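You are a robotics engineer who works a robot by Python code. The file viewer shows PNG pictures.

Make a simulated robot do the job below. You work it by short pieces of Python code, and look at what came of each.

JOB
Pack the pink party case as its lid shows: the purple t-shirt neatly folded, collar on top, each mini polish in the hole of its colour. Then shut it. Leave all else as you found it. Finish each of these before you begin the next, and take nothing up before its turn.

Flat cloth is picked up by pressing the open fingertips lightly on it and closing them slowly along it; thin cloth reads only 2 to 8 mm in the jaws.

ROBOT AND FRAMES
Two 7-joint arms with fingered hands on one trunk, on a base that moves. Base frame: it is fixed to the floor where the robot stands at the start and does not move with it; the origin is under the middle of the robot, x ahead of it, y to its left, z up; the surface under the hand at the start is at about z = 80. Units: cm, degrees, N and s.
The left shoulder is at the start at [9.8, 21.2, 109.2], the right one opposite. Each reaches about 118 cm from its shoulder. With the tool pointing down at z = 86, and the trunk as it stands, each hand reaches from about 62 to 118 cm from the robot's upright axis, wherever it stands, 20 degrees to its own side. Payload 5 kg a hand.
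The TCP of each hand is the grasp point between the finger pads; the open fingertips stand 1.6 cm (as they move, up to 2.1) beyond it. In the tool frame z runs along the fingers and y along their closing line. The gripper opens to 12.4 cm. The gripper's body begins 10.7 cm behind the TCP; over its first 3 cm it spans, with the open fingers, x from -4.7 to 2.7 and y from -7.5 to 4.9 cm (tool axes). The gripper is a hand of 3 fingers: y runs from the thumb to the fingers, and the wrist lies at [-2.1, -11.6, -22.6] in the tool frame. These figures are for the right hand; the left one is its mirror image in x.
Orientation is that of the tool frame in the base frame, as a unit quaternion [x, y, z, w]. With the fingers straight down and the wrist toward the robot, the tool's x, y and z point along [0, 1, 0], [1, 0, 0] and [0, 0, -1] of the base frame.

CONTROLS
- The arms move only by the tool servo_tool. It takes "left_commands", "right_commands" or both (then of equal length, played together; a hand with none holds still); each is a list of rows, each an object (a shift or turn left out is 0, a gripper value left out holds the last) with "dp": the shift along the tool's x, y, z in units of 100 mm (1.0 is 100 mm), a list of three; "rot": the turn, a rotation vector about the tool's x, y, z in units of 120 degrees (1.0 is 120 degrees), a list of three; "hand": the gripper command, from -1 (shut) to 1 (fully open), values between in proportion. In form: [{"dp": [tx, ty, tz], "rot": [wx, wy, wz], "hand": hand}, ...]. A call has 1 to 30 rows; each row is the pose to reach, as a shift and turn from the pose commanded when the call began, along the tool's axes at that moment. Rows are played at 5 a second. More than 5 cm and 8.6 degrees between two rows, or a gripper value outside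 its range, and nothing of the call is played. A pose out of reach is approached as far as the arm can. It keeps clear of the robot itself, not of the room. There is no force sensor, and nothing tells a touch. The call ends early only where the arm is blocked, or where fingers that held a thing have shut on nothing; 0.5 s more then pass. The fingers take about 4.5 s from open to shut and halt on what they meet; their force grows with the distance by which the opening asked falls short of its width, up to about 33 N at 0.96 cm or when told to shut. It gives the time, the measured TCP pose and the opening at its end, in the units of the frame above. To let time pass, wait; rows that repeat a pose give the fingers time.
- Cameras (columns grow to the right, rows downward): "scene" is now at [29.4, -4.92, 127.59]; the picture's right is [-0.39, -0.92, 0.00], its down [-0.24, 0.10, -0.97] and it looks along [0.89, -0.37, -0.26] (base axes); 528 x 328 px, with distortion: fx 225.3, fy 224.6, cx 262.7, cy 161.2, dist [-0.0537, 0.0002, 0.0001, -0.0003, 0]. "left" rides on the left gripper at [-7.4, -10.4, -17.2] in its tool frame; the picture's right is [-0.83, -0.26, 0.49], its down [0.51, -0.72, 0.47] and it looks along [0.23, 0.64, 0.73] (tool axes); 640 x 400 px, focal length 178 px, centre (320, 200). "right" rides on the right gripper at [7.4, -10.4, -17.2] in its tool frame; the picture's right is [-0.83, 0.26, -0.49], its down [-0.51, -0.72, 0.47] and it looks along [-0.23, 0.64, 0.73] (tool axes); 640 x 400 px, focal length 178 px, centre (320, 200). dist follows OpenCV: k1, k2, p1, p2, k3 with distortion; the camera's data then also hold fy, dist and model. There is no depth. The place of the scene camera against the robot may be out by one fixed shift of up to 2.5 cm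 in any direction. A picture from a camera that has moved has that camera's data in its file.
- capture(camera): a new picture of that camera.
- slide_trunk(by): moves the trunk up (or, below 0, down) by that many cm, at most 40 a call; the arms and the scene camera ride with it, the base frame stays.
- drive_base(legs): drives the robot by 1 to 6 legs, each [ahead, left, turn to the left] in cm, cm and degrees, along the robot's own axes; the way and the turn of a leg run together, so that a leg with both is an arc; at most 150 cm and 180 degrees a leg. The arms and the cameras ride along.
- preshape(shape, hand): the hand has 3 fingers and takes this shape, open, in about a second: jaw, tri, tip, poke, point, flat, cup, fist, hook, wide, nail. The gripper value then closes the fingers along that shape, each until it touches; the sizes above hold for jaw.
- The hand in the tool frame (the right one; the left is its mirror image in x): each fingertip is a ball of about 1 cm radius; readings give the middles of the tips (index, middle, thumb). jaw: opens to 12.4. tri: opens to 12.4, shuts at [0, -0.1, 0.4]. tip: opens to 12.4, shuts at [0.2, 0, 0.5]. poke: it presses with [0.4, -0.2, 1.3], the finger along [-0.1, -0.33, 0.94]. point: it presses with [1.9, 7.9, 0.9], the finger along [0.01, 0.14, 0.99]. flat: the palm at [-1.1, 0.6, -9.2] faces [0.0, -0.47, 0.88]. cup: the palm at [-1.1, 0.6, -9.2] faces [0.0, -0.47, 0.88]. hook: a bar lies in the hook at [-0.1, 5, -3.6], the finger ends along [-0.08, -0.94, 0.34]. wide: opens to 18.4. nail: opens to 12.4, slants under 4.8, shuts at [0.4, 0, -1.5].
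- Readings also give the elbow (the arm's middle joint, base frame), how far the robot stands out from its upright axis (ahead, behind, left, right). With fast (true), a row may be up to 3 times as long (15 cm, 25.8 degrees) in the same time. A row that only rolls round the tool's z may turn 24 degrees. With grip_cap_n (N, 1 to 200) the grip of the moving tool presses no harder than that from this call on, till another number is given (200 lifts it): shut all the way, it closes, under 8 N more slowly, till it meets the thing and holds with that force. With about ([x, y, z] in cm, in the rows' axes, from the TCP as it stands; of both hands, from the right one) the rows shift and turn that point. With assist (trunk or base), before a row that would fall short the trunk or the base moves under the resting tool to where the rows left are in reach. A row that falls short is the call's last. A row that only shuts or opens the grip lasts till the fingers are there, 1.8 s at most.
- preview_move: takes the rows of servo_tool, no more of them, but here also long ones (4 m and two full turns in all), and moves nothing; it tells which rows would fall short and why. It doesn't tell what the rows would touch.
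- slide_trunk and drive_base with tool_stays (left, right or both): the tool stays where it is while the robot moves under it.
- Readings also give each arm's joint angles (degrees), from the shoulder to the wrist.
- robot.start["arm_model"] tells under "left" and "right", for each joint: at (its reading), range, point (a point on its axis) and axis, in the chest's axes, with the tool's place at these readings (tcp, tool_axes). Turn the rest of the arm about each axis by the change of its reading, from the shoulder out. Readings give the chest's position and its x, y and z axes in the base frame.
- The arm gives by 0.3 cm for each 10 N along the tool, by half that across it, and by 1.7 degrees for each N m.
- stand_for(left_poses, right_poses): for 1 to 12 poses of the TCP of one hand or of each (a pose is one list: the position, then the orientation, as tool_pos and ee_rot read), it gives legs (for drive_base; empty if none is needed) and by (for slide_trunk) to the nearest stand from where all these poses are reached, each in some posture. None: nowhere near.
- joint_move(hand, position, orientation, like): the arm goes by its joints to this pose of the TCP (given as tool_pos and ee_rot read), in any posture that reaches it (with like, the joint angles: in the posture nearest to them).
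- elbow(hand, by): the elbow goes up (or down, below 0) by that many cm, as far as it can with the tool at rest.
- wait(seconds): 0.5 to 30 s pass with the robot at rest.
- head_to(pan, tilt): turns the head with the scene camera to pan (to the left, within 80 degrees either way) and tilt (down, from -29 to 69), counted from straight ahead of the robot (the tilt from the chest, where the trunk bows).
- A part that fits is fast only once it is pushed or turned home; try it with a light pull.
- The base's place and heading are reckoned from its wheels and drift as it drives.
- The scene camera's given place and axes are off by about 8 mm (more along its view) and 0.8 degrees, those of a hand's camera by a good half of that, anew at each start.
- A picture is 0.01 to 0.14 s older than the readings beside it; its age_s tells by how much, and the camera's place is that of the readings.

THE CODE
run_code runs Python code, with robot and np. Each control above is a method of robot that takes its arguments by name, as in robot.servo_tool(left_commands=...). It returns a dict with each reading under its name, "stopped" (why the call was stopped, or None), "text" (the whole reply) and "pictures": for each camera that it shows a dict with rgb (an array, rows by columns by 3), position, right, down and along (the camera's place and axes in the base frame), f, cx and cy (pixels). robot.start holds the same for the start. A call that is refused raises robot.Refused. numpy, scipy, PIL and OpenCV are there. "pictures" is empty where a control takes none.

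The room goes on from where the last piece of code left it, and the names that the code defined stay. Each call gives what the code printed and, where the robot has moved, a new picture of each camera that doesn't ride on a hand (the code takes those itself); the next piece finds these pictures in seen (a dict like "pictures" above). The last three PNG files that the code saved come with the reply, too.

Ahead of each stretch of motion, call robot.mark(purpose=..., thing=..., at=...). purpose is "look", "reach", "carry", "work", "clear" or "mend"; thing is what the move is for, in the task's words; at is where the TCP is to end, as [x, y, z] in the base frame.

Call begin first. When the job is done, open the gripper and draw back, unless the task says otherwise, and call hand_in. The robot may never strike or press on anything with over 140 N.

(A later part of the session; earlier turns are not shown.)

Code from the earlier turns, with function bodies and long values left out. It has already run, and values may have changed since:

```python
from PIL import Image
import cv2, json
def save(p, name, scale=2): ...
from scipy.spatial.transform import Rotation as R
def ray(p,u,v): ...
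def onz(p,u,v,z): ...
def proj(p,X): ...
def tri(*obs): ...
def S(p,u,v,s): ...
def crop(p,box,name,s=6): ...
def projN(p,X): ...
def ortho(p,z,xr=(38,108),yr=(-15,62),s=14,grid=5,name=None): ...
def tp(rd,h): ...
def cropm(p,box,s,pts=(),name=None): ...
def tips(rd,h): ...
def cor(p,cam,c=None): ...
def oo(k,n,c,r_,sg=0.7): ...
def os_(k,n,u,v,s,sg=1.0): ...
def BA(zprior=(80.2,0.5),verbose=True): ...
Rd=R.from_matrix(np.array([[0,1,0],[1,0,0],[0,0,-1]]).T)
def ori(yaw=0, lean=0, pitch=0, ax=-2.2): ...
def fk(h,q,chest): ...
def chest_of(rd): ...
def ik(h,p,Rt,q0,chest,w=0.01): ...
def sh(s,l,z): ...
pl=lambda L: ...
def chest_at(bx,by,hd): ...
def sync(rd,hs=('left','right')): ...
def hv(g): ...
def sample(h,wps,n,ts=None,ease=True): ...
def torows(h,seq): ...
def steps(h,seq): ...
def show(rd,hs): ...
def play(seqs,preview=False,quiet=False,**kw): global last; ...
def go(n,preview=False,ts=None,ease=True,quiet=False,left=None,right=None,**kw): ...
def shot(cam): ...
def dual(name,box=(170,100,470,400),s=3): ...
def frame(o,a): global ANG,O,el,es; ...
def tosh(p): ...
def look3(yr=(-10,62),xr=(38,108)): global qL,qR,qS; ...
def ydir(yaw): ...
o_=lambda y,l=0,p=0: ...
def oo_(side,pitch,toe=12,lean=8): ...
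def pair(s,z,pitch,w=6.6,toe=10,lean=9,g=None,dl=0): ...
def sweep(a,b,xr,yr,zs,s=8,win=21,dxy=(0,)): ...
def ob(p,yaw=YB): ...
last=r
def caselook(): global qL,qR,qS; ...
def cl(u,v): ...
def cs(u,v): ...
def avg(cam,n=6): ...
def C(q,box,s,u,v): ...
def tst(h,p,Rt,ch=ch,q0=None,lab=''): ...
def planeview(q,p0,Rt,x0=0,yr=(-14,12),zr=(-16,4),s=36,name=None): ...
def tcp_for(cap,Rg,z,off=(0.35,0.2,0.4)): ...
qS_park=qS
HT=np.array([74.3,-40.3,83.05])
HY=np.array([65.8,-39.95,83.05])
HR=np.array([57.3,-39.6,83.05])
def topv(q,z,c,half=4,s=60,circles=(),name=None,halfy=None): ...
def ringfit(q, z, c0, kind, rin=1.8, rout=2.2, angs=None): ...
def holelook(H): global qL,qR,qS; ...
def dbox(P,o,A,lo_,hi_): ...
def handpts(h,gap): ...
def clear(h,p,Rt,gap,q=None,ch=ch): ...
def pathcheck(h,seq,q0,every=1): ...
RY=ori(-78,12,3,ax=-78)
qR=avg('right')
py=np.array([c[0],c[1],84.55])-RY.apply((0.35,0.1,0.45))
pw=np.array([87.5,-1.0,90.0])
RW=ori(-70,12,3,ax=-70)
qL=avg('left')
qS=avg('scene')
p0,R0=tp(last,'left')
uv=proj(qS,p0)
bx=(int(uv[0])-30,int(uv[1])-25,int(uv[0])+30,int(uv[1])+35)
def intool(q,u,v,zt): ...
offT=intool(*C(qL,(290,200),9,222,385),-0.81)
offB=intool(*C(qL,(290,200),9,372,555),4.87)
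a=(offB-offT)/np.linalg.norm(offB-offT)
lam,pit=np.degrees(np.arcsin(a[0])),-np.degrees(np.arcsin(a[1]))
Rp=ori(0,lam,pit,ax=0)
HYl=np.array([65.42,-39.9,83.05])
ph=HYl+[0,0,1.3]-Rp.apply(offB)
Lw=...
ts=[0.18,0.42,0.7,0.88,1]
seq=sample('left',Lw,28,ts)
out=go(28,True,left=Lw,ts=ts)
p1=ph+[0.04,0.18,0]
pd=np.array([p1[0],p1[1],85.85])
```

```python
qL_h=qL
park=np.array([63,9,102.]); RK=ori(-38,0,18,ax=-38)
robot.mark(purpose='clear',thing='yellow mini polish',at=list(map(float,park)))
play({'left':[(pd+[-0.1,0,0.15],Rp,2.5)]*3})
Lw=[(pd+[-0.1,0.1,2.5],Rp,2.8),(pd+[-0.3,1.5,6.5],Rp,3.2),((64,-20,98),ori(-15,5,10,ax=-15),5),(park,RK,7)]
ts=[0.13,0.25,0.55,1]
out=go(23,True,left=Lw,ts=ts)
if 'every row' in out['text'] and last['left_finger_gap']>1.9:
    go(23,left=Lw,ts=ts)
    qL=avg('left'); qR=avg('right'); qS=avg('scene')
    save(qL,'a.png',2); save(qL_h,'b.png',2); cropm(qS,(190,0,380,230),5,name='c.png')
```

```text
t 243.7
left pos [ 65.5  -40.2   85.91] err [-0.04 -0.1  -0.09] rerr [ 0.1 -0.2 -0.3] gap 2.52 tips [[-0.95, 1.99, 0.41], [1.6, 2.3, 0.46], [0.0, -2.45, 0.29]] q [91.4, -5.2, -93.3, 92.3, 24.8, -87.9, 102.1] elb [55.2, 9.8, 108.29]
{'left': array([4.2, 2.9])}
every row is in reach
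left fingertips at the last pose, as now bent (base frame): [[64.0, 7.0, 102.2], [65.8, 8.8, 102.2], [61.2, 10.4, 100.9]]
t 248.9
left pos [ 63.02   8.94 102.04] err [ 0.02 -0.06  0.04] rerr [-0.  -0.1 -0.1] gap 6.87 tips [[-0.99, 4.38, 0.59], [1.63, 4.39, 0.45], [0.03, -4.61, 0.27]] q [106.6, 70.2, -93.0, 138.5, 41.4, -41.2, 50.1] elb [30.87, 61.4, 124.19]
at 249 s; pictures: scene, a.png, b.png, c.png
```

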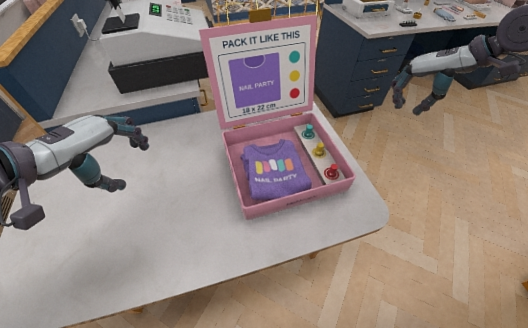

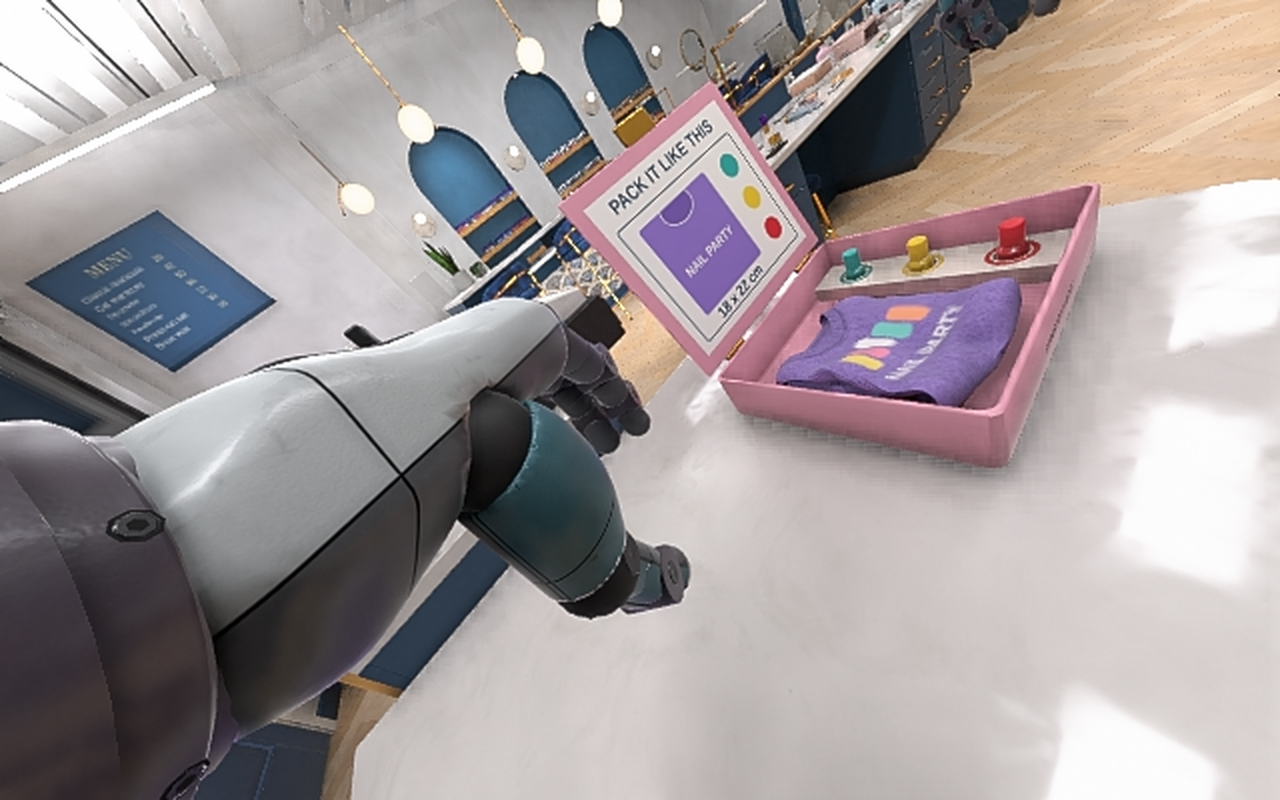

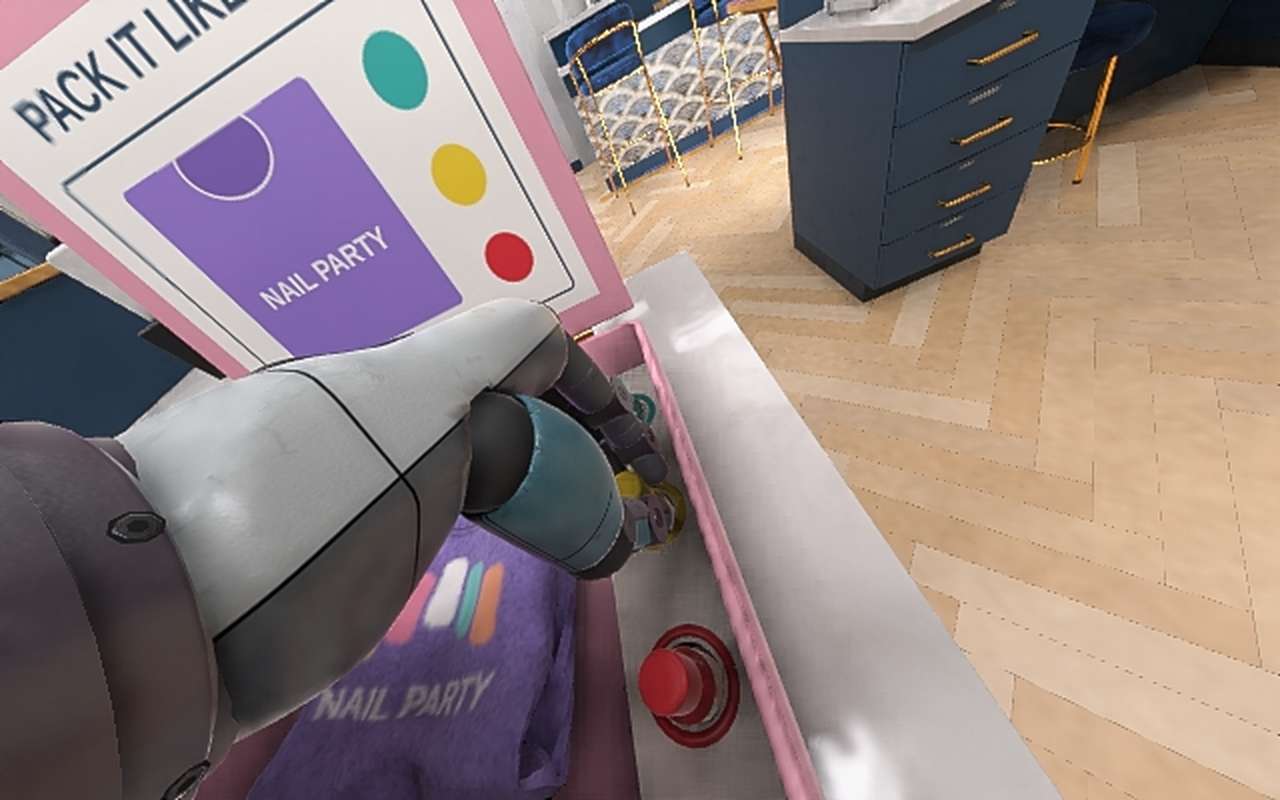

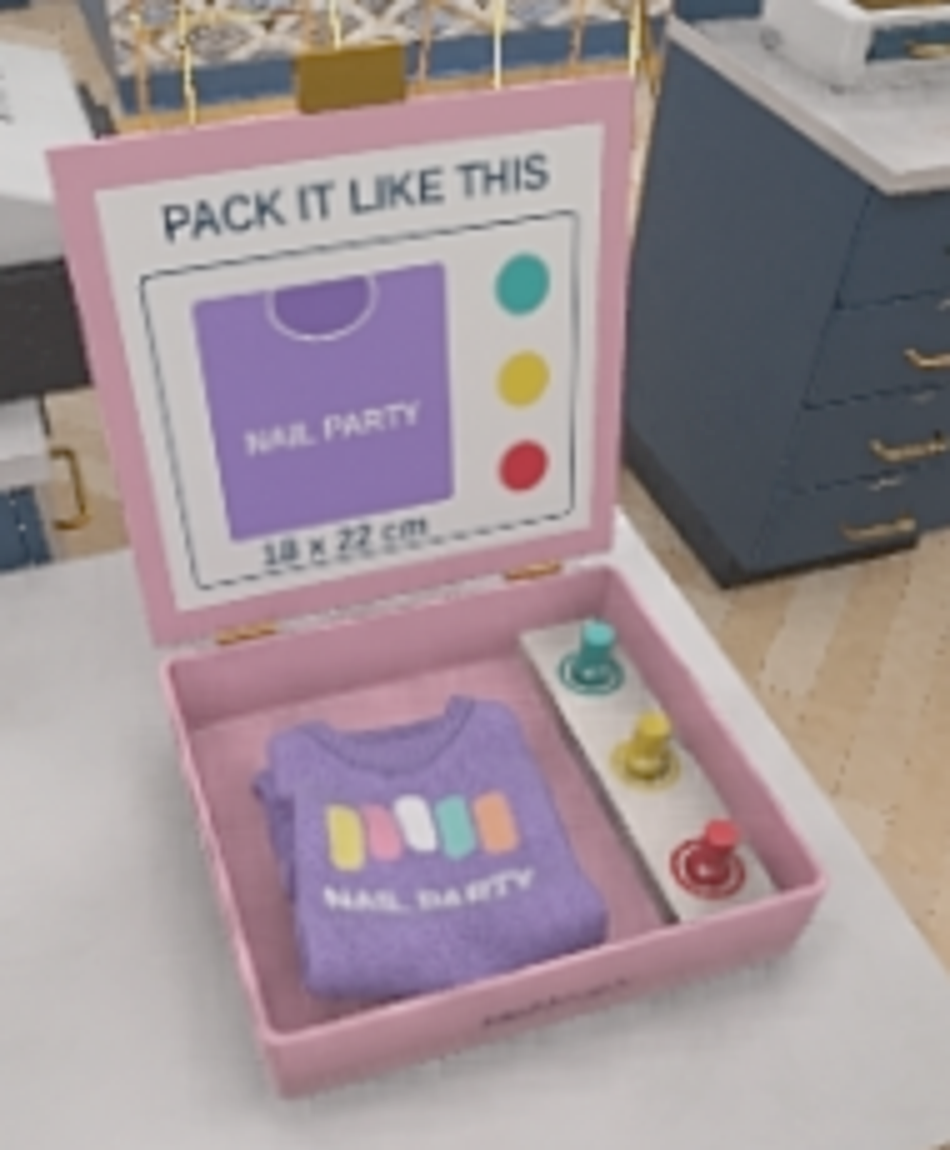

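```python
cropm(qL,(272,32,372,112),11,name='a.png'); cropm(qS,(240,0,290,35),20,name='b.png'); cropm(qL,(340,110,430,200),11,name='c.png')
```

```text
at 249 s; pictures: a.png, b.png, c.png
```

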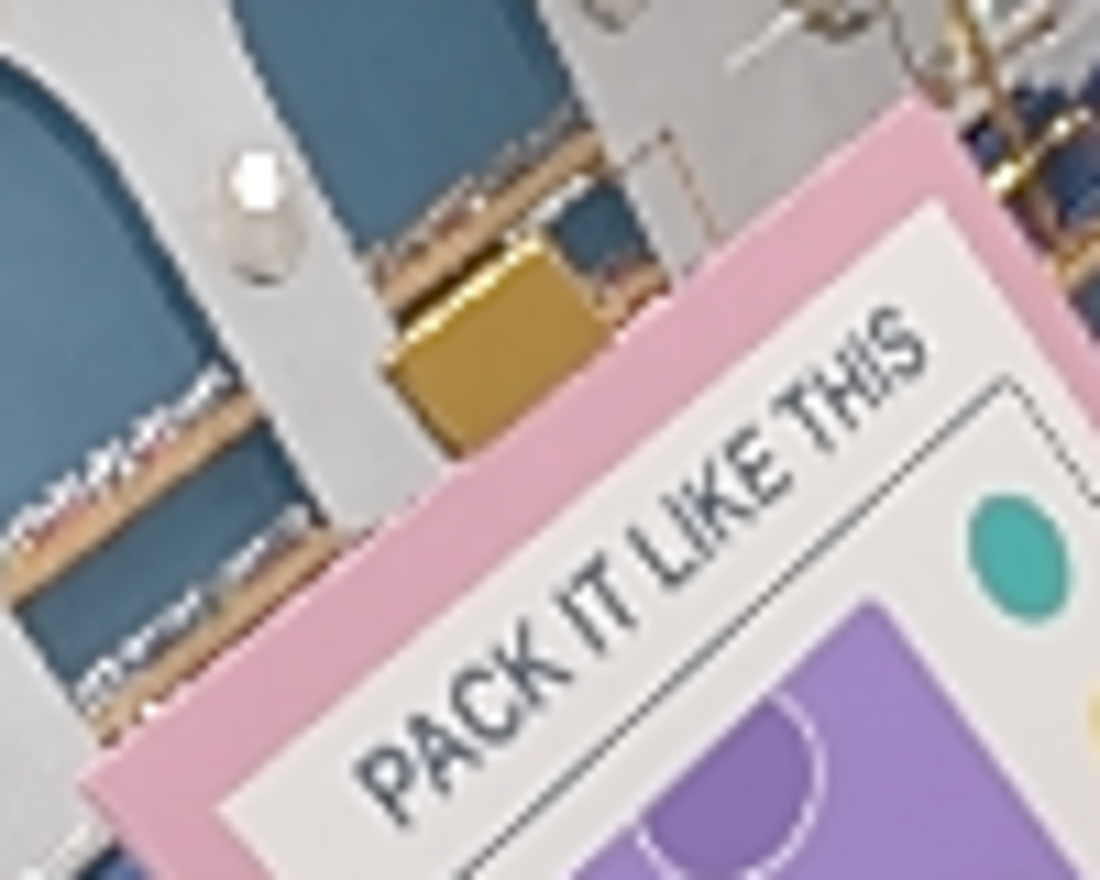

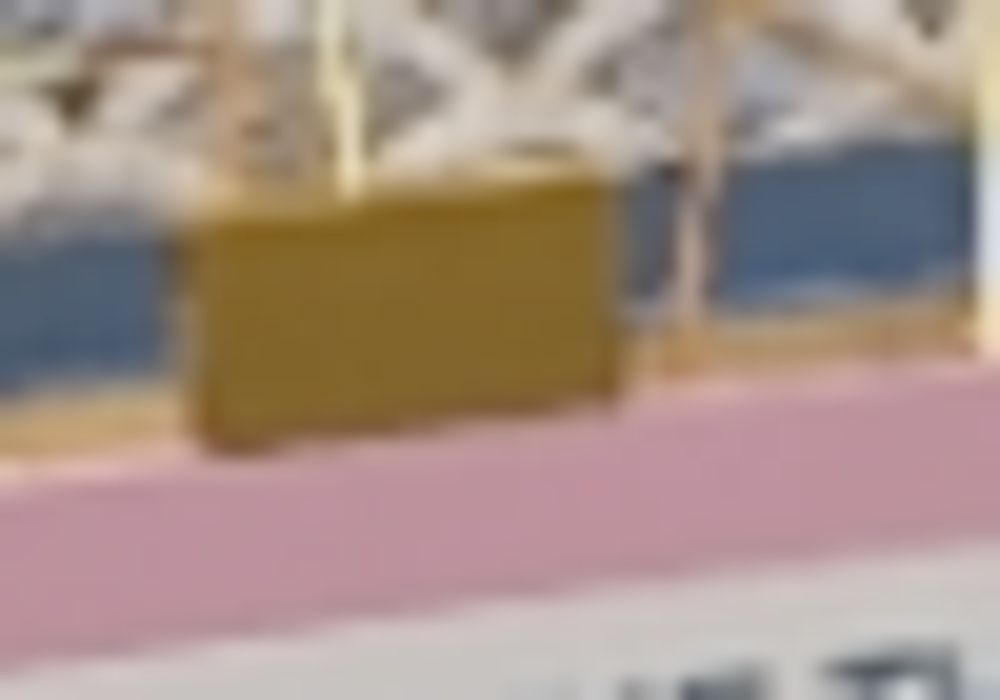

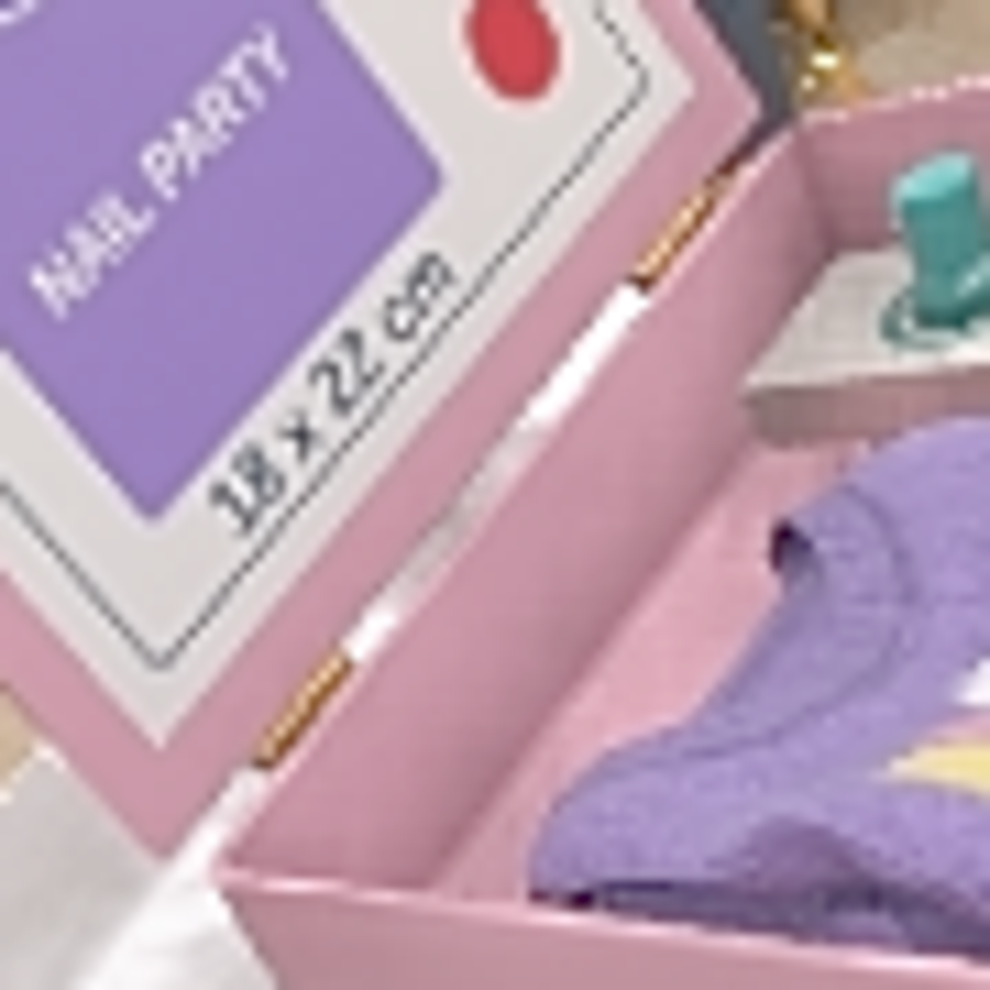

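```python
A=(272,32); Bx=(240,0); Cx=(340,110); Sx=(190,0)
P={}
P['tabTL']=tri(C(qL,A,11,388,362),C(qS,Bx,20,185,212))
P['tabTR']=tri(C(qL,A,11,540,238),C(qS,Bx,20,615,170))
P['tabBL']=tri(C(qL,A,11,465,455),C(qS,Bx,20,198,458))
P['tabBR']=tri(C(qL,A,11,617,335),C(qS,Bx,20,622,405))
P['lidTL']=tri(C(qL,A,11,85,778),C(qS,Sx,5,47,152))
P['lidTR']=tri(C(qL,A,11,915,92),C(qS,Sx,5,634,76))
P['hingeL']=tri(C(qL,Cx,11,303,712),C(qS,Sx,5,246,634))
P['hingeR']=tri(C(qL,Cx,11,692,222),C(qS,Sx,5,531,572))
P['lidBL']=tri(C(qL,Cx,11,168,860),C(qS,Sx,5,155,647))
P['lidBR']=tri(C(qL,Cx,11,762,115),C(qS,Sx,5,612,548))
for k,v in P.items(): print(k,v)
print('R hinge',tri(C(qR,(170,100),7,898,308),C(qS,Sx,5,531,572),C(qL,Cx,11,692,222)))
print('R lidTR',tri(S(qR,827,103,2),C(qL,A,11,915,92),C(qS,Sx,5,634,76)))
```

```text
tabTL (array([ 89.13, -25.77, 117.94]), [0.07, 0.07])
tabTR (array([ 88.65, -31.28, 118.  ]), [0.14, 0.14])
tabBL (array([ 87.98, -25.43, 115.51]), [0.11, 0.11])
tabBR (array([ 87.73, -31.1 , 115.5 ]), [0.09, 0.09])
lidTL (array([ 88.74, -12.67, 115.26]), [0.09, 0.09])
lidTR (array([ 87.39, -44.17, 115.47]), [0.22, 0.22])
hingeL (array([ 80.91, -18.16,  87.82]), [0.0, 0.0])
hingeR (array([ 78.91, -37.18,  88.95]), [0.07, 0.07])
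lidBL (array([ 81.28, -12.35,  88.19]), [0.05, 0.05])
lidBR (array([ 80.01, -43.82,  88.32]), [0.06, 0.06])
R hinge (array([ 79.87, -38.17,  88.14]), [0.23, 0.44, 0.35])
R lidTR (array([ 87.54, -44.33, 115.41]), [0.05, 0.25, 0.21])
at 249 s; pictures: none, as the robot has not moved
```

```python
Rc=R.from_euler('z',-2.2,degrees=True); H0=np.array([80.5,-28.3,87.75])
def lidpose(th,p,beta,rc=29.3,nc=0.25,dy=0.0):
    t=np.radians(th); r=np.array([-np.cos(t),0,np.sin(t)]); n=np.array([np.sin(t),0,np.cos(t)])
    Rt=Rc*R.from_euler('y',-p,degrees=True)*Rd*R.from_euler('y',beta,degrees=True)
    c=H0+Rc.apply(rc*r+nc*n+np.array([0,dy,0]))
    return c-Rt.apply((-0.1,0,0.42)),Rt
p_,R_=lidpose(105,0,25); print(p_,R_.as_matrix().T)
ch=chest_of(last)
for beta0,beta1,pe in ((20,20,60),(25,35,60),(30,45,60),(25,35,50)):
    print(beta0,beta1,pe); q=np.array(last['right_joint angles'])
    q,e=ik('right',np.array([75,-50,118.]),ori(20,-10,0),q,ch)
    for th in (105,85,65,45,25,10,0):
        f=(105-th)/105; p_,R_=lidpose(th,3+(pe-3)*f,beta0+(beta1-beta0)*f)
        q,e=ik('right',p_,R_,q,ch); x,M,J=fk('right',q,ch); print('  ',th,np.round(p_,1),'e%.1f'%e,np.round(q),'elb',np.round(J[3]),'wr',np.round(J[5]))
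```

```text
[ 88.32 -28.69 116.41] [[ 0.03  0.91  0.42]
 [ 1.   -0.04  0.  ]
 [ 0.02  0.42 -0.91]]
20 20 60
   105 [ 88.3 -28.6 116.4] e0.0 [111.  58. -74.  99.  74. -62.  52.] elb [ 40. -63. 126.] wr [ 75. -38. 136.]
   85 [ 78.1 -28.3 117.4] e0.0 [106.  70. -70. 121.  61. -57.  64.] elb [ 31. -69. 125.] wr [ 62. -37. 134.]
   65 [ 68.2 -27.9 114.8] e0.0 [ 97.  82. -70. 139.  40. -50.  80.] elb [ 22. -72. 125.] wr [ 49. -37. 129.]
   45 [ 59.7 -27.6 109. ] e7.1 [105.  91. -98. 141.  -1. -32. 104.] elb [ 15. -73. 126.] wr [ 44. -41. 117.]
   25 [ 53.8 -27.3 100.7] e6.6 [  90.   89. -115.  141.  -65.  -52.  140.] elb [ 15. -73. 124.] wr [ 34. -40. 101.]
   10 [ 51.4 -27.2  93.3] e0.7 [  69.   83. -109.  141.  -77.  -69.  135.] elb [ 18. -72. 120.] wr [ 28. -36.  95.]
   0 [ 50.8 -27.2  88.2] e0.0 [  55.   77. -100.  134.  -86.  -74.  137.] elb [ 19. -71. 115.] wr [ 27. -36.  88.]
25 35 60
   105 [ 88.3 -28.7 116.4] e0.0 [110.  59. -74.  98.  78. -58.  51.] elb [ 39. -64. 126.] wr [ 75. -40. 135.]
   85 [ 78.1 -28.3 117.4] e0.0 [104.  72. -69. 120.  66. -49.  63.] elb [ 30. -69. 125.] wr [ 62. -40. 133.]
   65 [ 68.2 -27.9 114.8] e0.0 [ 95.  86. -70. 137.  42. -37.  82.] elb [ 19. -72. 126.] wr [ 49. -40. 127.]
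   45 [ 59.7 -27.6 109. ] e4.1 [104.  94. -99. 141. -15. -23. 121.] elb [ 12. -73. 127.] wr [ 43. -43. 116.]
   25 [ 53.8 -27.4 100.6] e2.9 [  87.   93. -110.  141.  -76.  -43.  157.] elb [ 12. -73. 126.] wr [ 34. -42. 102.]
   10 [ 51.4 -27.3  93.3] e0.0 [  68.   87. -106.  136.  -90.  -59.  157.] elb [ 16. -72. 122.] wr [ 30. -41.  94.]
   0 [ 50.9 -27.3  88.2] e0.0 [  57.   80. -100.  128.  -99.  -66.  159.] elb [ 18. -71. 117.] wr [ 30. -41.  87.]
30 45 60
   105 [ 88.3 -28.7 116.4] e0.0 [108.  60. -73.  98.  82. -54.  50.] elb [ 39. -65. 125.] wr [ 75. -41. 134.]
   85 [ 78.1 -28.4 117.4] e0.0 [102.  74. -69. 119.  70. -43.  62.] elb [ 28. -70. 125.] wr [ 62. -42. 132.]
   65 [ 68.2 -28.  114.8] e0.0 [ 93.  87. -70. 135.  43. -27.  83.] elb [ 18. -72. 126.] wr [ 50. -42. 125.]
   45 [ 59.7 -27.7 109. ] e1.8 [ 106.   96. -103.  141.  -31.  -18.  140.] elb [ 10. -73. 126.] wr [ 42. -44. 115.]
   25 [ 53.8 -27.5 100.6] e0.1 [ 113.   97. -134.  141.  -84.  -36.  169.] elb [  9. -73. 125.] wr [ 34. -43. 103.]
   10 [ 51.4 -27.4  93.3] e1.2 [ 106.   84. -144.  133.  -97.  -61.  169.] elb [ 19. -72. 123.] wr [ 32. -43.  93.]
   0 [ 50.9 -27.4  88.2] e1.0 [  98.   74. -144.  124. -102.  -75.  169.] elb [ 25. -70. 120.] wr [ 32. -43.  85.]
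25 35 50
   105 [ 88.3 -28.7 116.4] e0.0 [110.  59. -74.  98.  78. -58.  51.] elb [ 39. -64. 126.] wr [ 75. -40. 135.]
   85 [ 78.1 -28.3 117.4] e0.0 [104.  72. -70. 119.  68. -51.  62.] elb [ 30. -69. 125.] wr [ 62. -40. 134.]
   65 [ 68.2 -27.9 114.8] e0.0 [ 96.  85. -70. 136.  49. -40.  77.] elb [ 20. -72. 126.] wr [ 50. -40. 128.]
   45 [ 59.8 -27.6 109. ] e3.9 [102.  94. -93. 141.   9. -23. 104.] elb [ 12. -73. 127.] wr [ 44. -43. 118.]
   25 [ 53.8 -27.4 100.7] e4.0 [  94.   95. -112.  141.  -65.  -33.  156.] elb [ 11. -73. 126.] wr [ 36. -43. 105.]
   10 [ 51.4 -27.3  93.4] e0.0 [  74.   90. -108.  140.  -80.  -50.  156.] elb [ 14. -73. 124.] wr [ 30. -41.  97.]
   0 [ 50.9 -27.3  88.3] e0.0 [  61.   84. -101.  132.  -90.  -58.  160.] elb [ 17. -72. 120.] wr [ 30. -41.  90.]
at 249 s; pictures: none, as the robot has not moved
```

```python
def lidpose(th,p,beta,rc=29.3,nc=0.25,dy=0.0,h='left'):
    t=np.radians(th); r=np.array([-np.cos(t),0,np.sin(t)]); n=np.array([np.sin(t),0,np.cos(t)])
    Rt=Rc*R.from_euler('y',-p,degrees=True)*Rd*R.from_euler('y',beta,degrees=True)
    c=H0+Rc.apply(rc*r+nc*n+np.array([0,dy,0]))
    return c-Rt.apply((0.1 if h=='left' else -0.1,0,0.42)),Rt
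for beta0,beta1,pe in ((-20,-20,60),(-25,-35,60),(-30,-45,60),(-30,-35,55)):
    print(beta0,beta1,pe); q=np.array(last['left_joint angles'])
    q,e=ik('left',np.array([75,-5,118.]),ori(-20,10,0),q,ch)
    for th in (105,85,65,45,25,10,0):
        f=(105-th)/105; p_,R_=lidpose(th,3+(pe-3)*f,beta0+(beta1-beta0)*f)
        q,e=ik('left',p_,R_,q,ch); x,M,J=fk('left',q,ch); print('  ',th,np.round(p_,1),'e%.1f'%e,np.round(q),'elb',np.round(J[3]),'wr',np.round(J[5]))
ch2=(ch[0]+[-12,0,0],ch[1]); print('right, base back 12'); q=np.array(last['right_joint angles'])
q,e=ik('right',np.array([75,-50,118.]),ori(20,-10,0),q,ch2)
for th in (105,85,65,45,25,10,0):
    f=(105-th)/105; p_,R_=lidpose(th,3+57*f,20,h='right')
    q,e=ik('right',p_,R_,q,ch2); x,M,J=fk('right',q,ch2); print('  ',th,np.round(p_,1),'e%.1f'%e,np.round(q),'elb',np.round(J[3]),'wr',np.round(J[5]))
```

```text
-20 -20 60
   105 [ 88.3 -28.5 116.4] e0.0 [117.  10. -83.  82.  59. -68.  81.] elb [ 59.  22. 130.] wr [ 76. -18. 136.]
   85 [ 78.1 -28.2 117.4] e0.0 [116.  14. -83. 104.  43. -77.  96.] elb [ 59.  26. 129.] wr [ 62. -18. 134.]
   65 [ 68.2 -27.8 114.8] e0.0 [113.  14. -87. 121.  26. -89. 106.] elb [ 59.  26. 126.] wr [ 49. -17. 129.]
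   45 [ 59.7 -27.5 109. ] e0.0 [ 104.   10.  -94.  131.    3. -102.  108.] elb [ 58.  23. 118.] wr [ 39. -17. 119.]
   25 [ 53.8 -27.2 100.7] e0.0 [  77.   11.  -97.  131.  -35. -101.   90.] elb [49. 23. 98.] wr [ 31. -17. 106.]
   10 [ 51.4 -27.1  93.3] e0.0 [ 59.  14. -95. 125. -59. -86.  87.] elb [38. 26. 88.] wr [ 28. -17.  96.]
   0 [ 50.9 -27.1  88.2] e0.0 [ 48.  16. -91. 118. -72. -76.  92.] elb [31. 28. 84.] wr [ 28. -16.  88.]
-25 -35 60
   105 [ 88.3 -28.5 116.4] e0.0 [115.  12. -81.  84.  58. -65.  82.] elb [ 59.  24. 128.] wr [ 76. -17. 135.]
   85 [ 78.1 -28.1 117.4] e0.0 [112.  17. -80. 106.  40. -72.  97.] elb [ 58.  28. 126.] wr [ 63. -15. 133.]
   65 [ 68.2 -27.7 114.8] e0.0 [106.  18. -82. 123.  20. -82. 105.] elb [ 58.  29. 120.] wr [ 50. -14. 127.]
   45 [ 59.7 -27.4 109. ] e0.0 [ 92.  16. -88. 133.  -6. -90. 103.] elb [ 55.  28. 109.] wr [ 40. -13. 117.]
   25 [ 53.8 -27.1 100.6] e0.0 [ 72.  18. -93. 133. -38. -83.  97.] elb [46. 29. 96.] wr [ 33. -12. 105.]
   10 [ 51.4 -27.   93.3] e0.0 [ 59.  21. -94. 126. -59. -71. 100.] elb [37. 32. 89.] wr [ 31. -12.  94.]
   0 [ 50.9 -27.   88.2] e0.0 [ 51.  23. -92. 119. -74. -64. 107.] elb [32. 33. 86.] wr [ 31. -12.  87.]
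-30 -45 60
   105 [ 88.3 -28.5 116.4] e0.0 [113.  13. -79.  85.  57. -62.  84.] elb [ 59.  25. 127.] wr [ 76. -15. 134.]
   85 [ 78.1 -28.1 117.4] e0.0 [108.  19. -77. 107.  38. -68.  98.] elb [ 58.  30. 123.] wr [ 63. -13. 132.]
   65 [ 68.2 -27.7 114.8] e0.0 [ 99.  20. -78. 124.  16. -76. 104.] elb [ 56.  31. 116.] wr [ 51. -12. 125.]
   45 [ 59.8 -27.3 109. ] e0.0 [ 84.  20. -83. 134. -10. -79. 102.] elb [ 52.  31. 104.] wr [ 41. -11. 115.]
   25 [ 53.8 -27.1 100.6] e0.0 [ 67.  23. -89. 133. -40. -69. 101.] elb [42. 33. 94.] wr [ 35. -10. 103.]
   10 [ 51.4 -27.   93.3] e0.0 [ 56.  26. -90. 125. -63. -58. 109.] elb [35. 35. 89.] wr [33. -9. 92.]
   0 [ 50.9 -26.9  88.2] e0.0 [ 51.  26. -89. 118. -79. -53. 120.] elb [31. 35. 87.] wr [33. -9. 85.]
-30 -35 55
   105 [ 88.3 -28.5 116.4] e0.0 [113.  13. -79.  85.  57. -62.  84.] elb [ 59.  25. 127.] wr [ 76. -15. 134.]
   85 [ 78.1 -28.1 117.4] e0.0 [109.  18. -78. 107.  40. -70.  97.] elb [ 58.  29. 124.] wr [ 63. -14. 133.]
   65 [ 68.2 -27.7 114.8] e0.0 [103.  19. -80. 123.  21. -79. 105.] elb [ 57.  30. 119.] wr [ 51. -13. 127.]
   45 [ 59.8 -27.4 109. ] e0.0 [ 91.  17. -85. 134.  -4. -88. 104.] elb [ 55.  29. 109.] wr [ 41. -13. 118.]
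   25 [ 53.8 -27.1 100.7] e0.0 [ 72.  19. -91. 134. -33. -83.  97.] elb [46. 29. 96.] wr [ 34. -12. 106.]
   10 [ 51.4 -27.   93.3] e0.0 [ 59.  21. -92. 128. -54. -71.  99.] elb [37. 32. 89.] wr [ 31. -12.  96.]
   0 [ 50.9 -27.   88.2] e0.0 [ 50.  23. -90. 121. -67. -63. 105.] elb [32. 33. 86.] wr [ 31. -12.  89.]
right, base back 12
   105 [ 88.3 -28.6 116.4] e0.0 [114.  45. -77.  75.  79. -58.  40.] elb [ 36. -56. 128.] wr [ 75. -38. 136.]
   85 [ 78.1 -28.3 117.4] e0.0 [108.  59. -73. 102.  64. -54.  55.] elb [ 27. -64. 125.] wr [ 62. -37. 134.]
   65 [ 68.2 -27.9 114.8] e0.0 [ 98.  71. -69. 123.  43. -48.  72.] elb [ 19. -69. 123.] wr [ 49. -37. 129.]
   45 [ 59.7 -27.6 109. ] e0.0 [ 82.  80. -68. 137.   8. -43.  94.] elb [ 11. -71. 122.] wr [ 38. -36. 119.]
   25 [ 53.8 -27.3 100.7] e0.0 [ 63.  81. -71. 139. -37. -48. 120.] elb [  7. -72. 119.] wr [ 31. -36. 106.]
   10 [ 51.4 -27.2  93.3] e0.0 [ 50.  77. -73. 133. -64. -54. 131.] elb [  7. -71. 115.] wr [ 28. -36.  96.]
   0 [ 50.8 -27.2  88.2] e0.0 [ 44.  72. -72. 126. -78. -58. 137.] elb [  7. -69. 110.] wr [ 27. -36.  88.]
at 249 s; pictures: none, as the robot has not moved
```

```python
Rq=R.from_quat([-0.496,0.858,-0.114,0.068]); pq=np.array([59.03,-27.04,96.95])
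p0,R0=tp(last,'right'); qq=dict(qR)
T=Rq*R0.inv(); qq['position']=pq+T.apply(qR['position']-p0)
for k in ('right','down','along'): qq[k]=T.apply(qR[k])
for uv in ((220,68),(445,140),(600,190),(720,222),(865,268),(590,310)): print(uv,onz(*S(qq,*uv,2),0))
print(last['stands out'])
```

```text
(220, 68) [ -69.64 -107.83    0.  ]
(445, 140) [-67.27 -49.83  -0.  ]
(600, 190) [-64.69   8.05   0.  ]
(720, 222) [-66.07  70.46  -0.  ]
(865, 268) [-62.84 180.28   0.  ]
(590, 310) [-7.31  0.9   0.  ]
[65.0, 26.0, 72.0, 78.0]
at 249 s; pictures: none, as the robot has not moved
```

```python
def rings(q,angs=None): return np.array([ringfit(q,83.05,h,k,angs=angs)[0][:2] for k,h in (('teal',HT),('yellow',HY),('red',HR))])
def lidview(q,th=105.3,name=None,s=20):
    t=np.radians(th); r=Rc.apply([-np.cos(t),0,np.sin(t)]); yv=Rc.apply([0,1,0])
    a=18-np.arange(36*s)/s; b=34-np.arange(36*s)/s; Aa,Bb=np.meshgrid(a,b)
    X=H0+Aa[...,None]*yv+Bb[...,None]*r; u,v=projN(q,X); return cv2.remap(q['rgb'],u.astype(np.float32),v.astype(np.float32),cv2.INTER_CUBIC)
def feats(q):
    im=lidview(q).astype(float); r_,g_,b_=im[...,0],im[...,1],im[...,2]; tot=r_+g_+b_+1; out=[]
    for chn,(y0,y1) in (((g_-r_)/tot,(230,350)),(((r_+g_)/2-b_)/tot,(350,450)),((r_-g_)/tot,(450,560))):
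        w=chn[y0:y1,520:630]; w=(w>0.5*(w.max()+np.median(w))); yy,xx=np.nonzero(w); out.append((18-(xx.mean()+520)/20,34-(yy.mean()+y0)/20))
    return np.array(out)
f0={k:feats(q) for k,q in (('S',qS),('L',qL),('R',qR))}; im0=lidview(qS)
robot.mark(purpose='reach',thing='lid of the pink party case',at=[88.3,-28.6,116.4])
r=robot.drive_base(legs=[[-12,0,0]]); last=r; sync(r); print(r['stopped'],r['robot x, y, heading'],r['chest position'])
qL=avg('left'); qR=avg('right'); qS=avg('scene')
for k,q in (('S',qS),('L',qL),('R',qR)): print(k,f0[k].ravel(),(feats(q)-f0[k]).ravel())
Image.fromarray(np.hstack([im0,lidview(qS)])).save('a.png'); save(qL,'b.png',2); save(qR,'c.png',2)
```

```text
None [-6.37, -3.71, 0.3] [-1.31, -3.72, 127.89]
S [-9.21 18.55 -9.2  13.08 -9.16  7.59] [0.06 0.03 0.05 0.07 0.04 0.07]
L [-9.26 18.75 -9.26 13.24 -9.25  7.72] [ 0.13 -0.01  0.13  0.    0.13  0.01]
R [-9.32 18.55 -9.32 13.09 -9.29  7.62] [-0.02 -0.04 -0.02 -0.02 -0.03 -0.02]
at 251 s; pictures: scene, a.png, b.png, c.png
```

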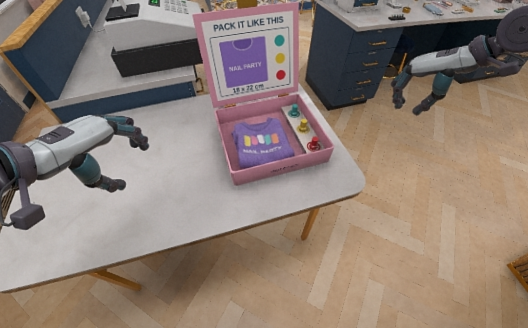

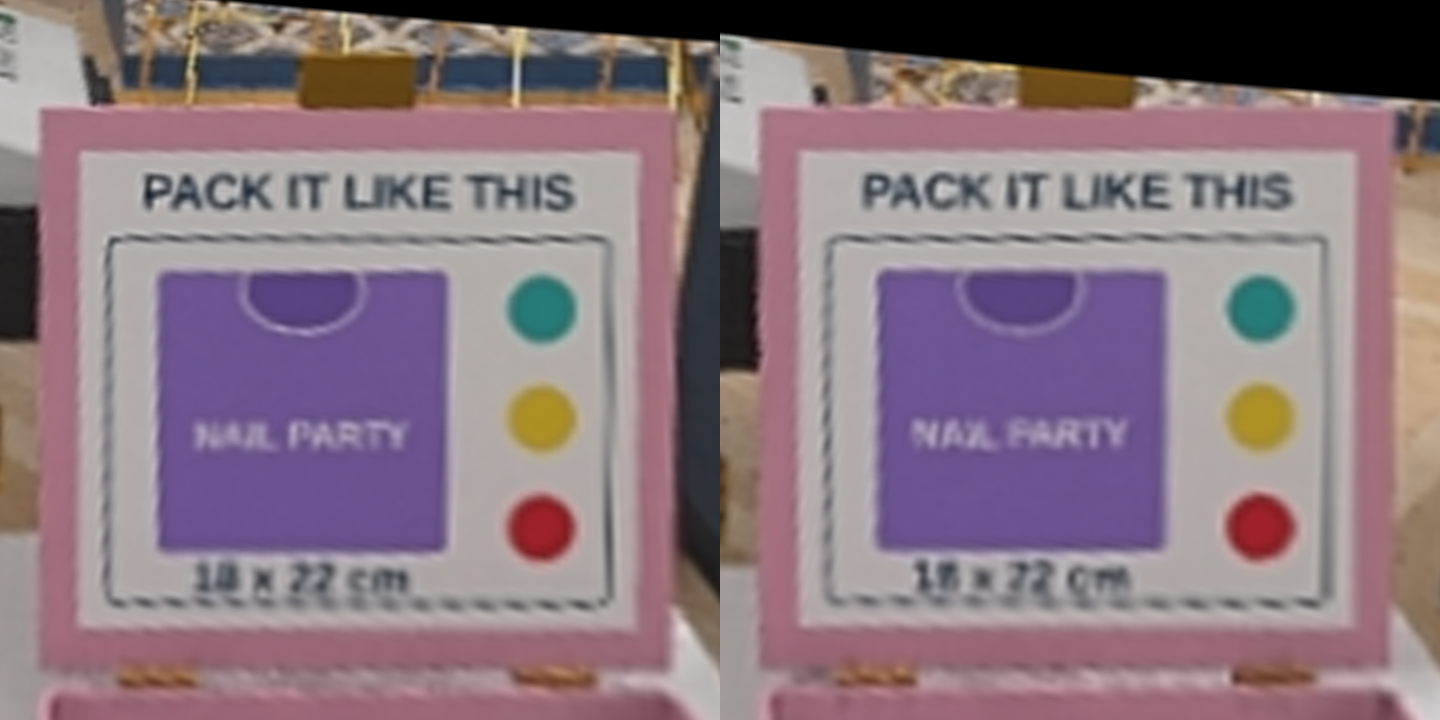

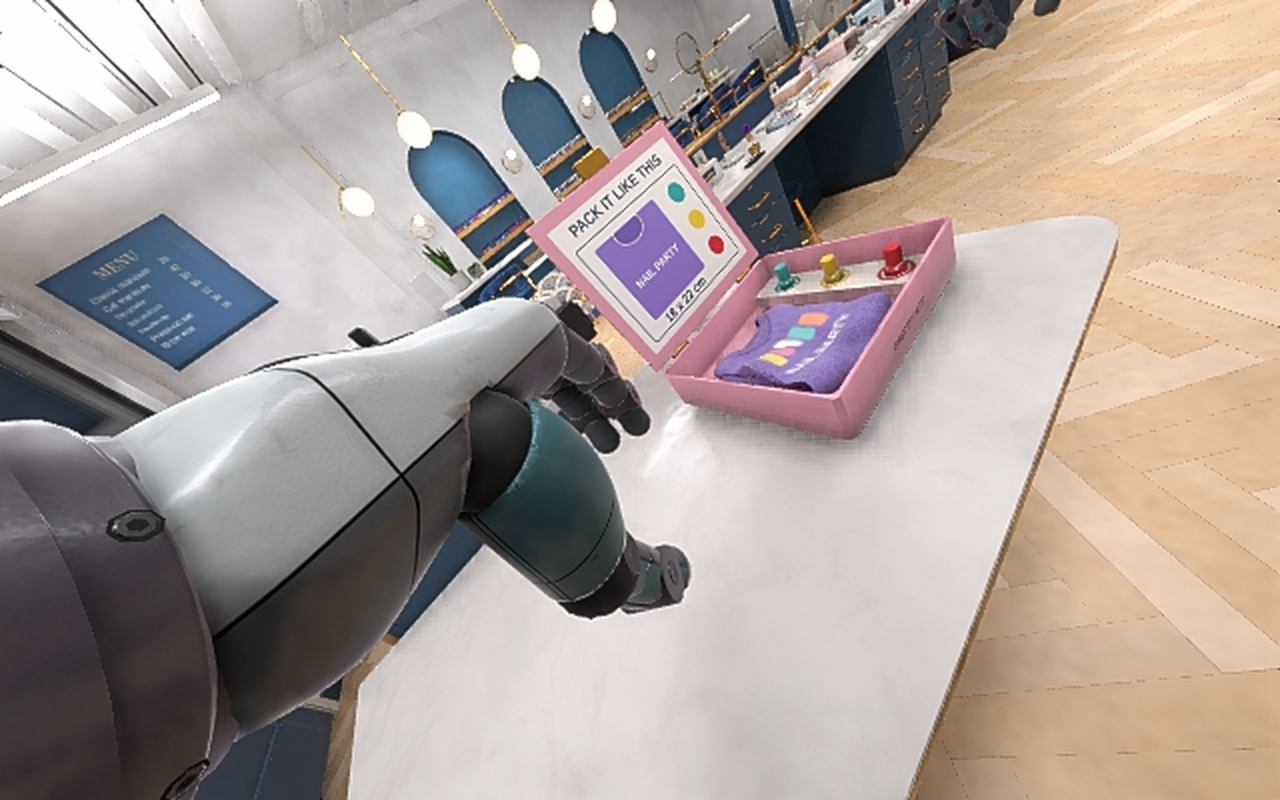

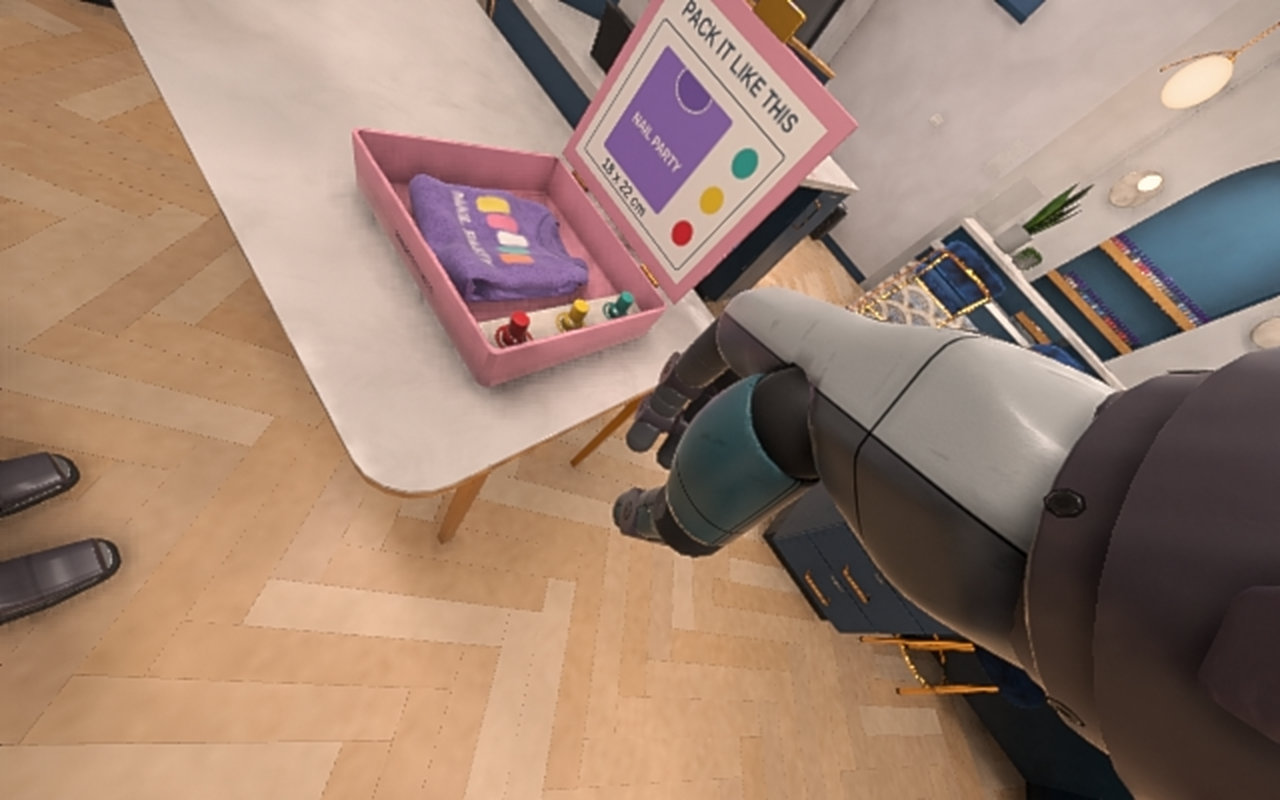

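```python
def LP(th,**k):
    f=(105.3-th)/105.3; return lidpose(th,3+55*f,20,h='right',dy=0.2,**k)
pg,Rl=LP(105.3); ppre=pg-Rl.apply((0,0,5.5))
Rw=[((60,-54,113),ori(18,-8,2),3.5),((77,-40,123),ori(4,-17,3),4.5),(ppre+[-2.5,-1.5,1.5],Rl,4.5),(ppre,Rl,4.5)]
ts=[0.3,0.66,0.87,1]
seq=sample('right',Rw,22,ts); pathcheck('right',seq,last['right_joint angles'],3)
full=seq[3::4]+[(pg,Rl,2)]+[LP(t)+(2,) for t in np.linspace(100,0,21)]
out=robot.preview_move(right_commands=torows('right',full)); print(out['text'])
if 'every row' in out['text']:
    go(22,right=Rw,ts=ts,grip_cap_n=12)
    qL=avg('left'); qR=avg('right'); qS=avg('scene')
    def lidpts(th,nn=0):
        t=np.radians(th); r=Rc.apply([-np.cos(t),0,np.sin(t)]); n=Rc.apply([np.sin(t),0,np.cos(t)]); yv=Rc.apply([0,1,0])
        return [H0+a*yv+b*r+nn*n for a,b in ((3,28.6),(3,31.3),(-2.7,31.3),(-2.7,28.6),(-15.7,28.6),(-15.7,0.5),(15.9,0.5),(15.9,28.6))]
    def drawl(q,th,s=2,box=None,name=None):
        box=box or (0,0,q['rgb'].shape[1],q['rgb'].shape[0]); im=cropm(q,box,s).copy(); P=lidpts(th)
        for i in range(8):
            L=np.linspace(P[i],P[(i+1)%8],10); u,v=projN(q,L); cv2.polylines(im,[np.stack([(u-box[0]+.5)*s,(v-box[1]+.5)*s],1).astype(np.int32)],False,(0,255,0),1)
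        if name: Image.fromarray(im).save(name)
        return im
    drawl(qR,105.3,5,(200,140,420,340),'a.png'); drawl(qL,105.3,8,(240,20,360,130),'b.png')
```

```text
0 [ 49.6 -59.8 102.1] e0.0 [102.  99. -83. 111. 105. -50. -23.] [31.9  7.  20.  20.4 55.7]
3 [ 53.5 -57.9 106.8] e0.0 [ 98.  96. -72. 109. 104. -52. -14.] [29.   2.  22.3 25.1 59.7]
6 [ 59.1 -54.6 112.3] e0.0 [ 96.  89. -64. 106.  99. -57.  -1.] [24.1  2.  25.7 30.4 65.4]
9 [ 66.6 -49.1 118.2] e0.0 [100.  77. -58. 100.  91. -65.  14.] [17.2  2.  30.  36.3 73. ]
12 [ 74.9 -41.9 122.7] e0.0 [106.  64. -59.  93.  83. -70.  27.] [10.9  6.  33.8 38.5 81.3]
15 [ 82.1 -35.  123. ] e0.0 [109.  53. -62.  84.  78. -69.  35.] [ 6.7  5.  34.2 39.  88.4]
18 [ 86.5 -31.2 122.9] e0.0 [110.  46. -63.  78.  76. -69.  37.] [ 6.1  5.  34.2 39.4 92.8]
21 [ 88.1 -30.3 121.5] e0.0 [110.  44. -63.  75.  75. -68.  37.] [ 5.3  5.  33.1 38.9 94.4]
every row is in reach
right fingertips at the last pose, as now bent (base frame): [[52.2, -26.0, 90.1], [52.8, -28.4, 89.6], [49.9, -26.8, 86.0]]
t 255.5
right pos [ 88.   -30.32 121.66] err [-0.11  0.    0.12] rerr [-0.3 -0.2  0.1] gap 4.35 tips [[0.94, 3.28, 0.46], [-1.48, 3.19, 0.48], [0.0, -3.24, 0.41]] q [118.7, 46.6, -78.5, 75.4, 82.4, -61.1, 38.3] elb [35.91, -57.11, 130.29]
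at 256 s; pictures: scene, a.png, b.png
```

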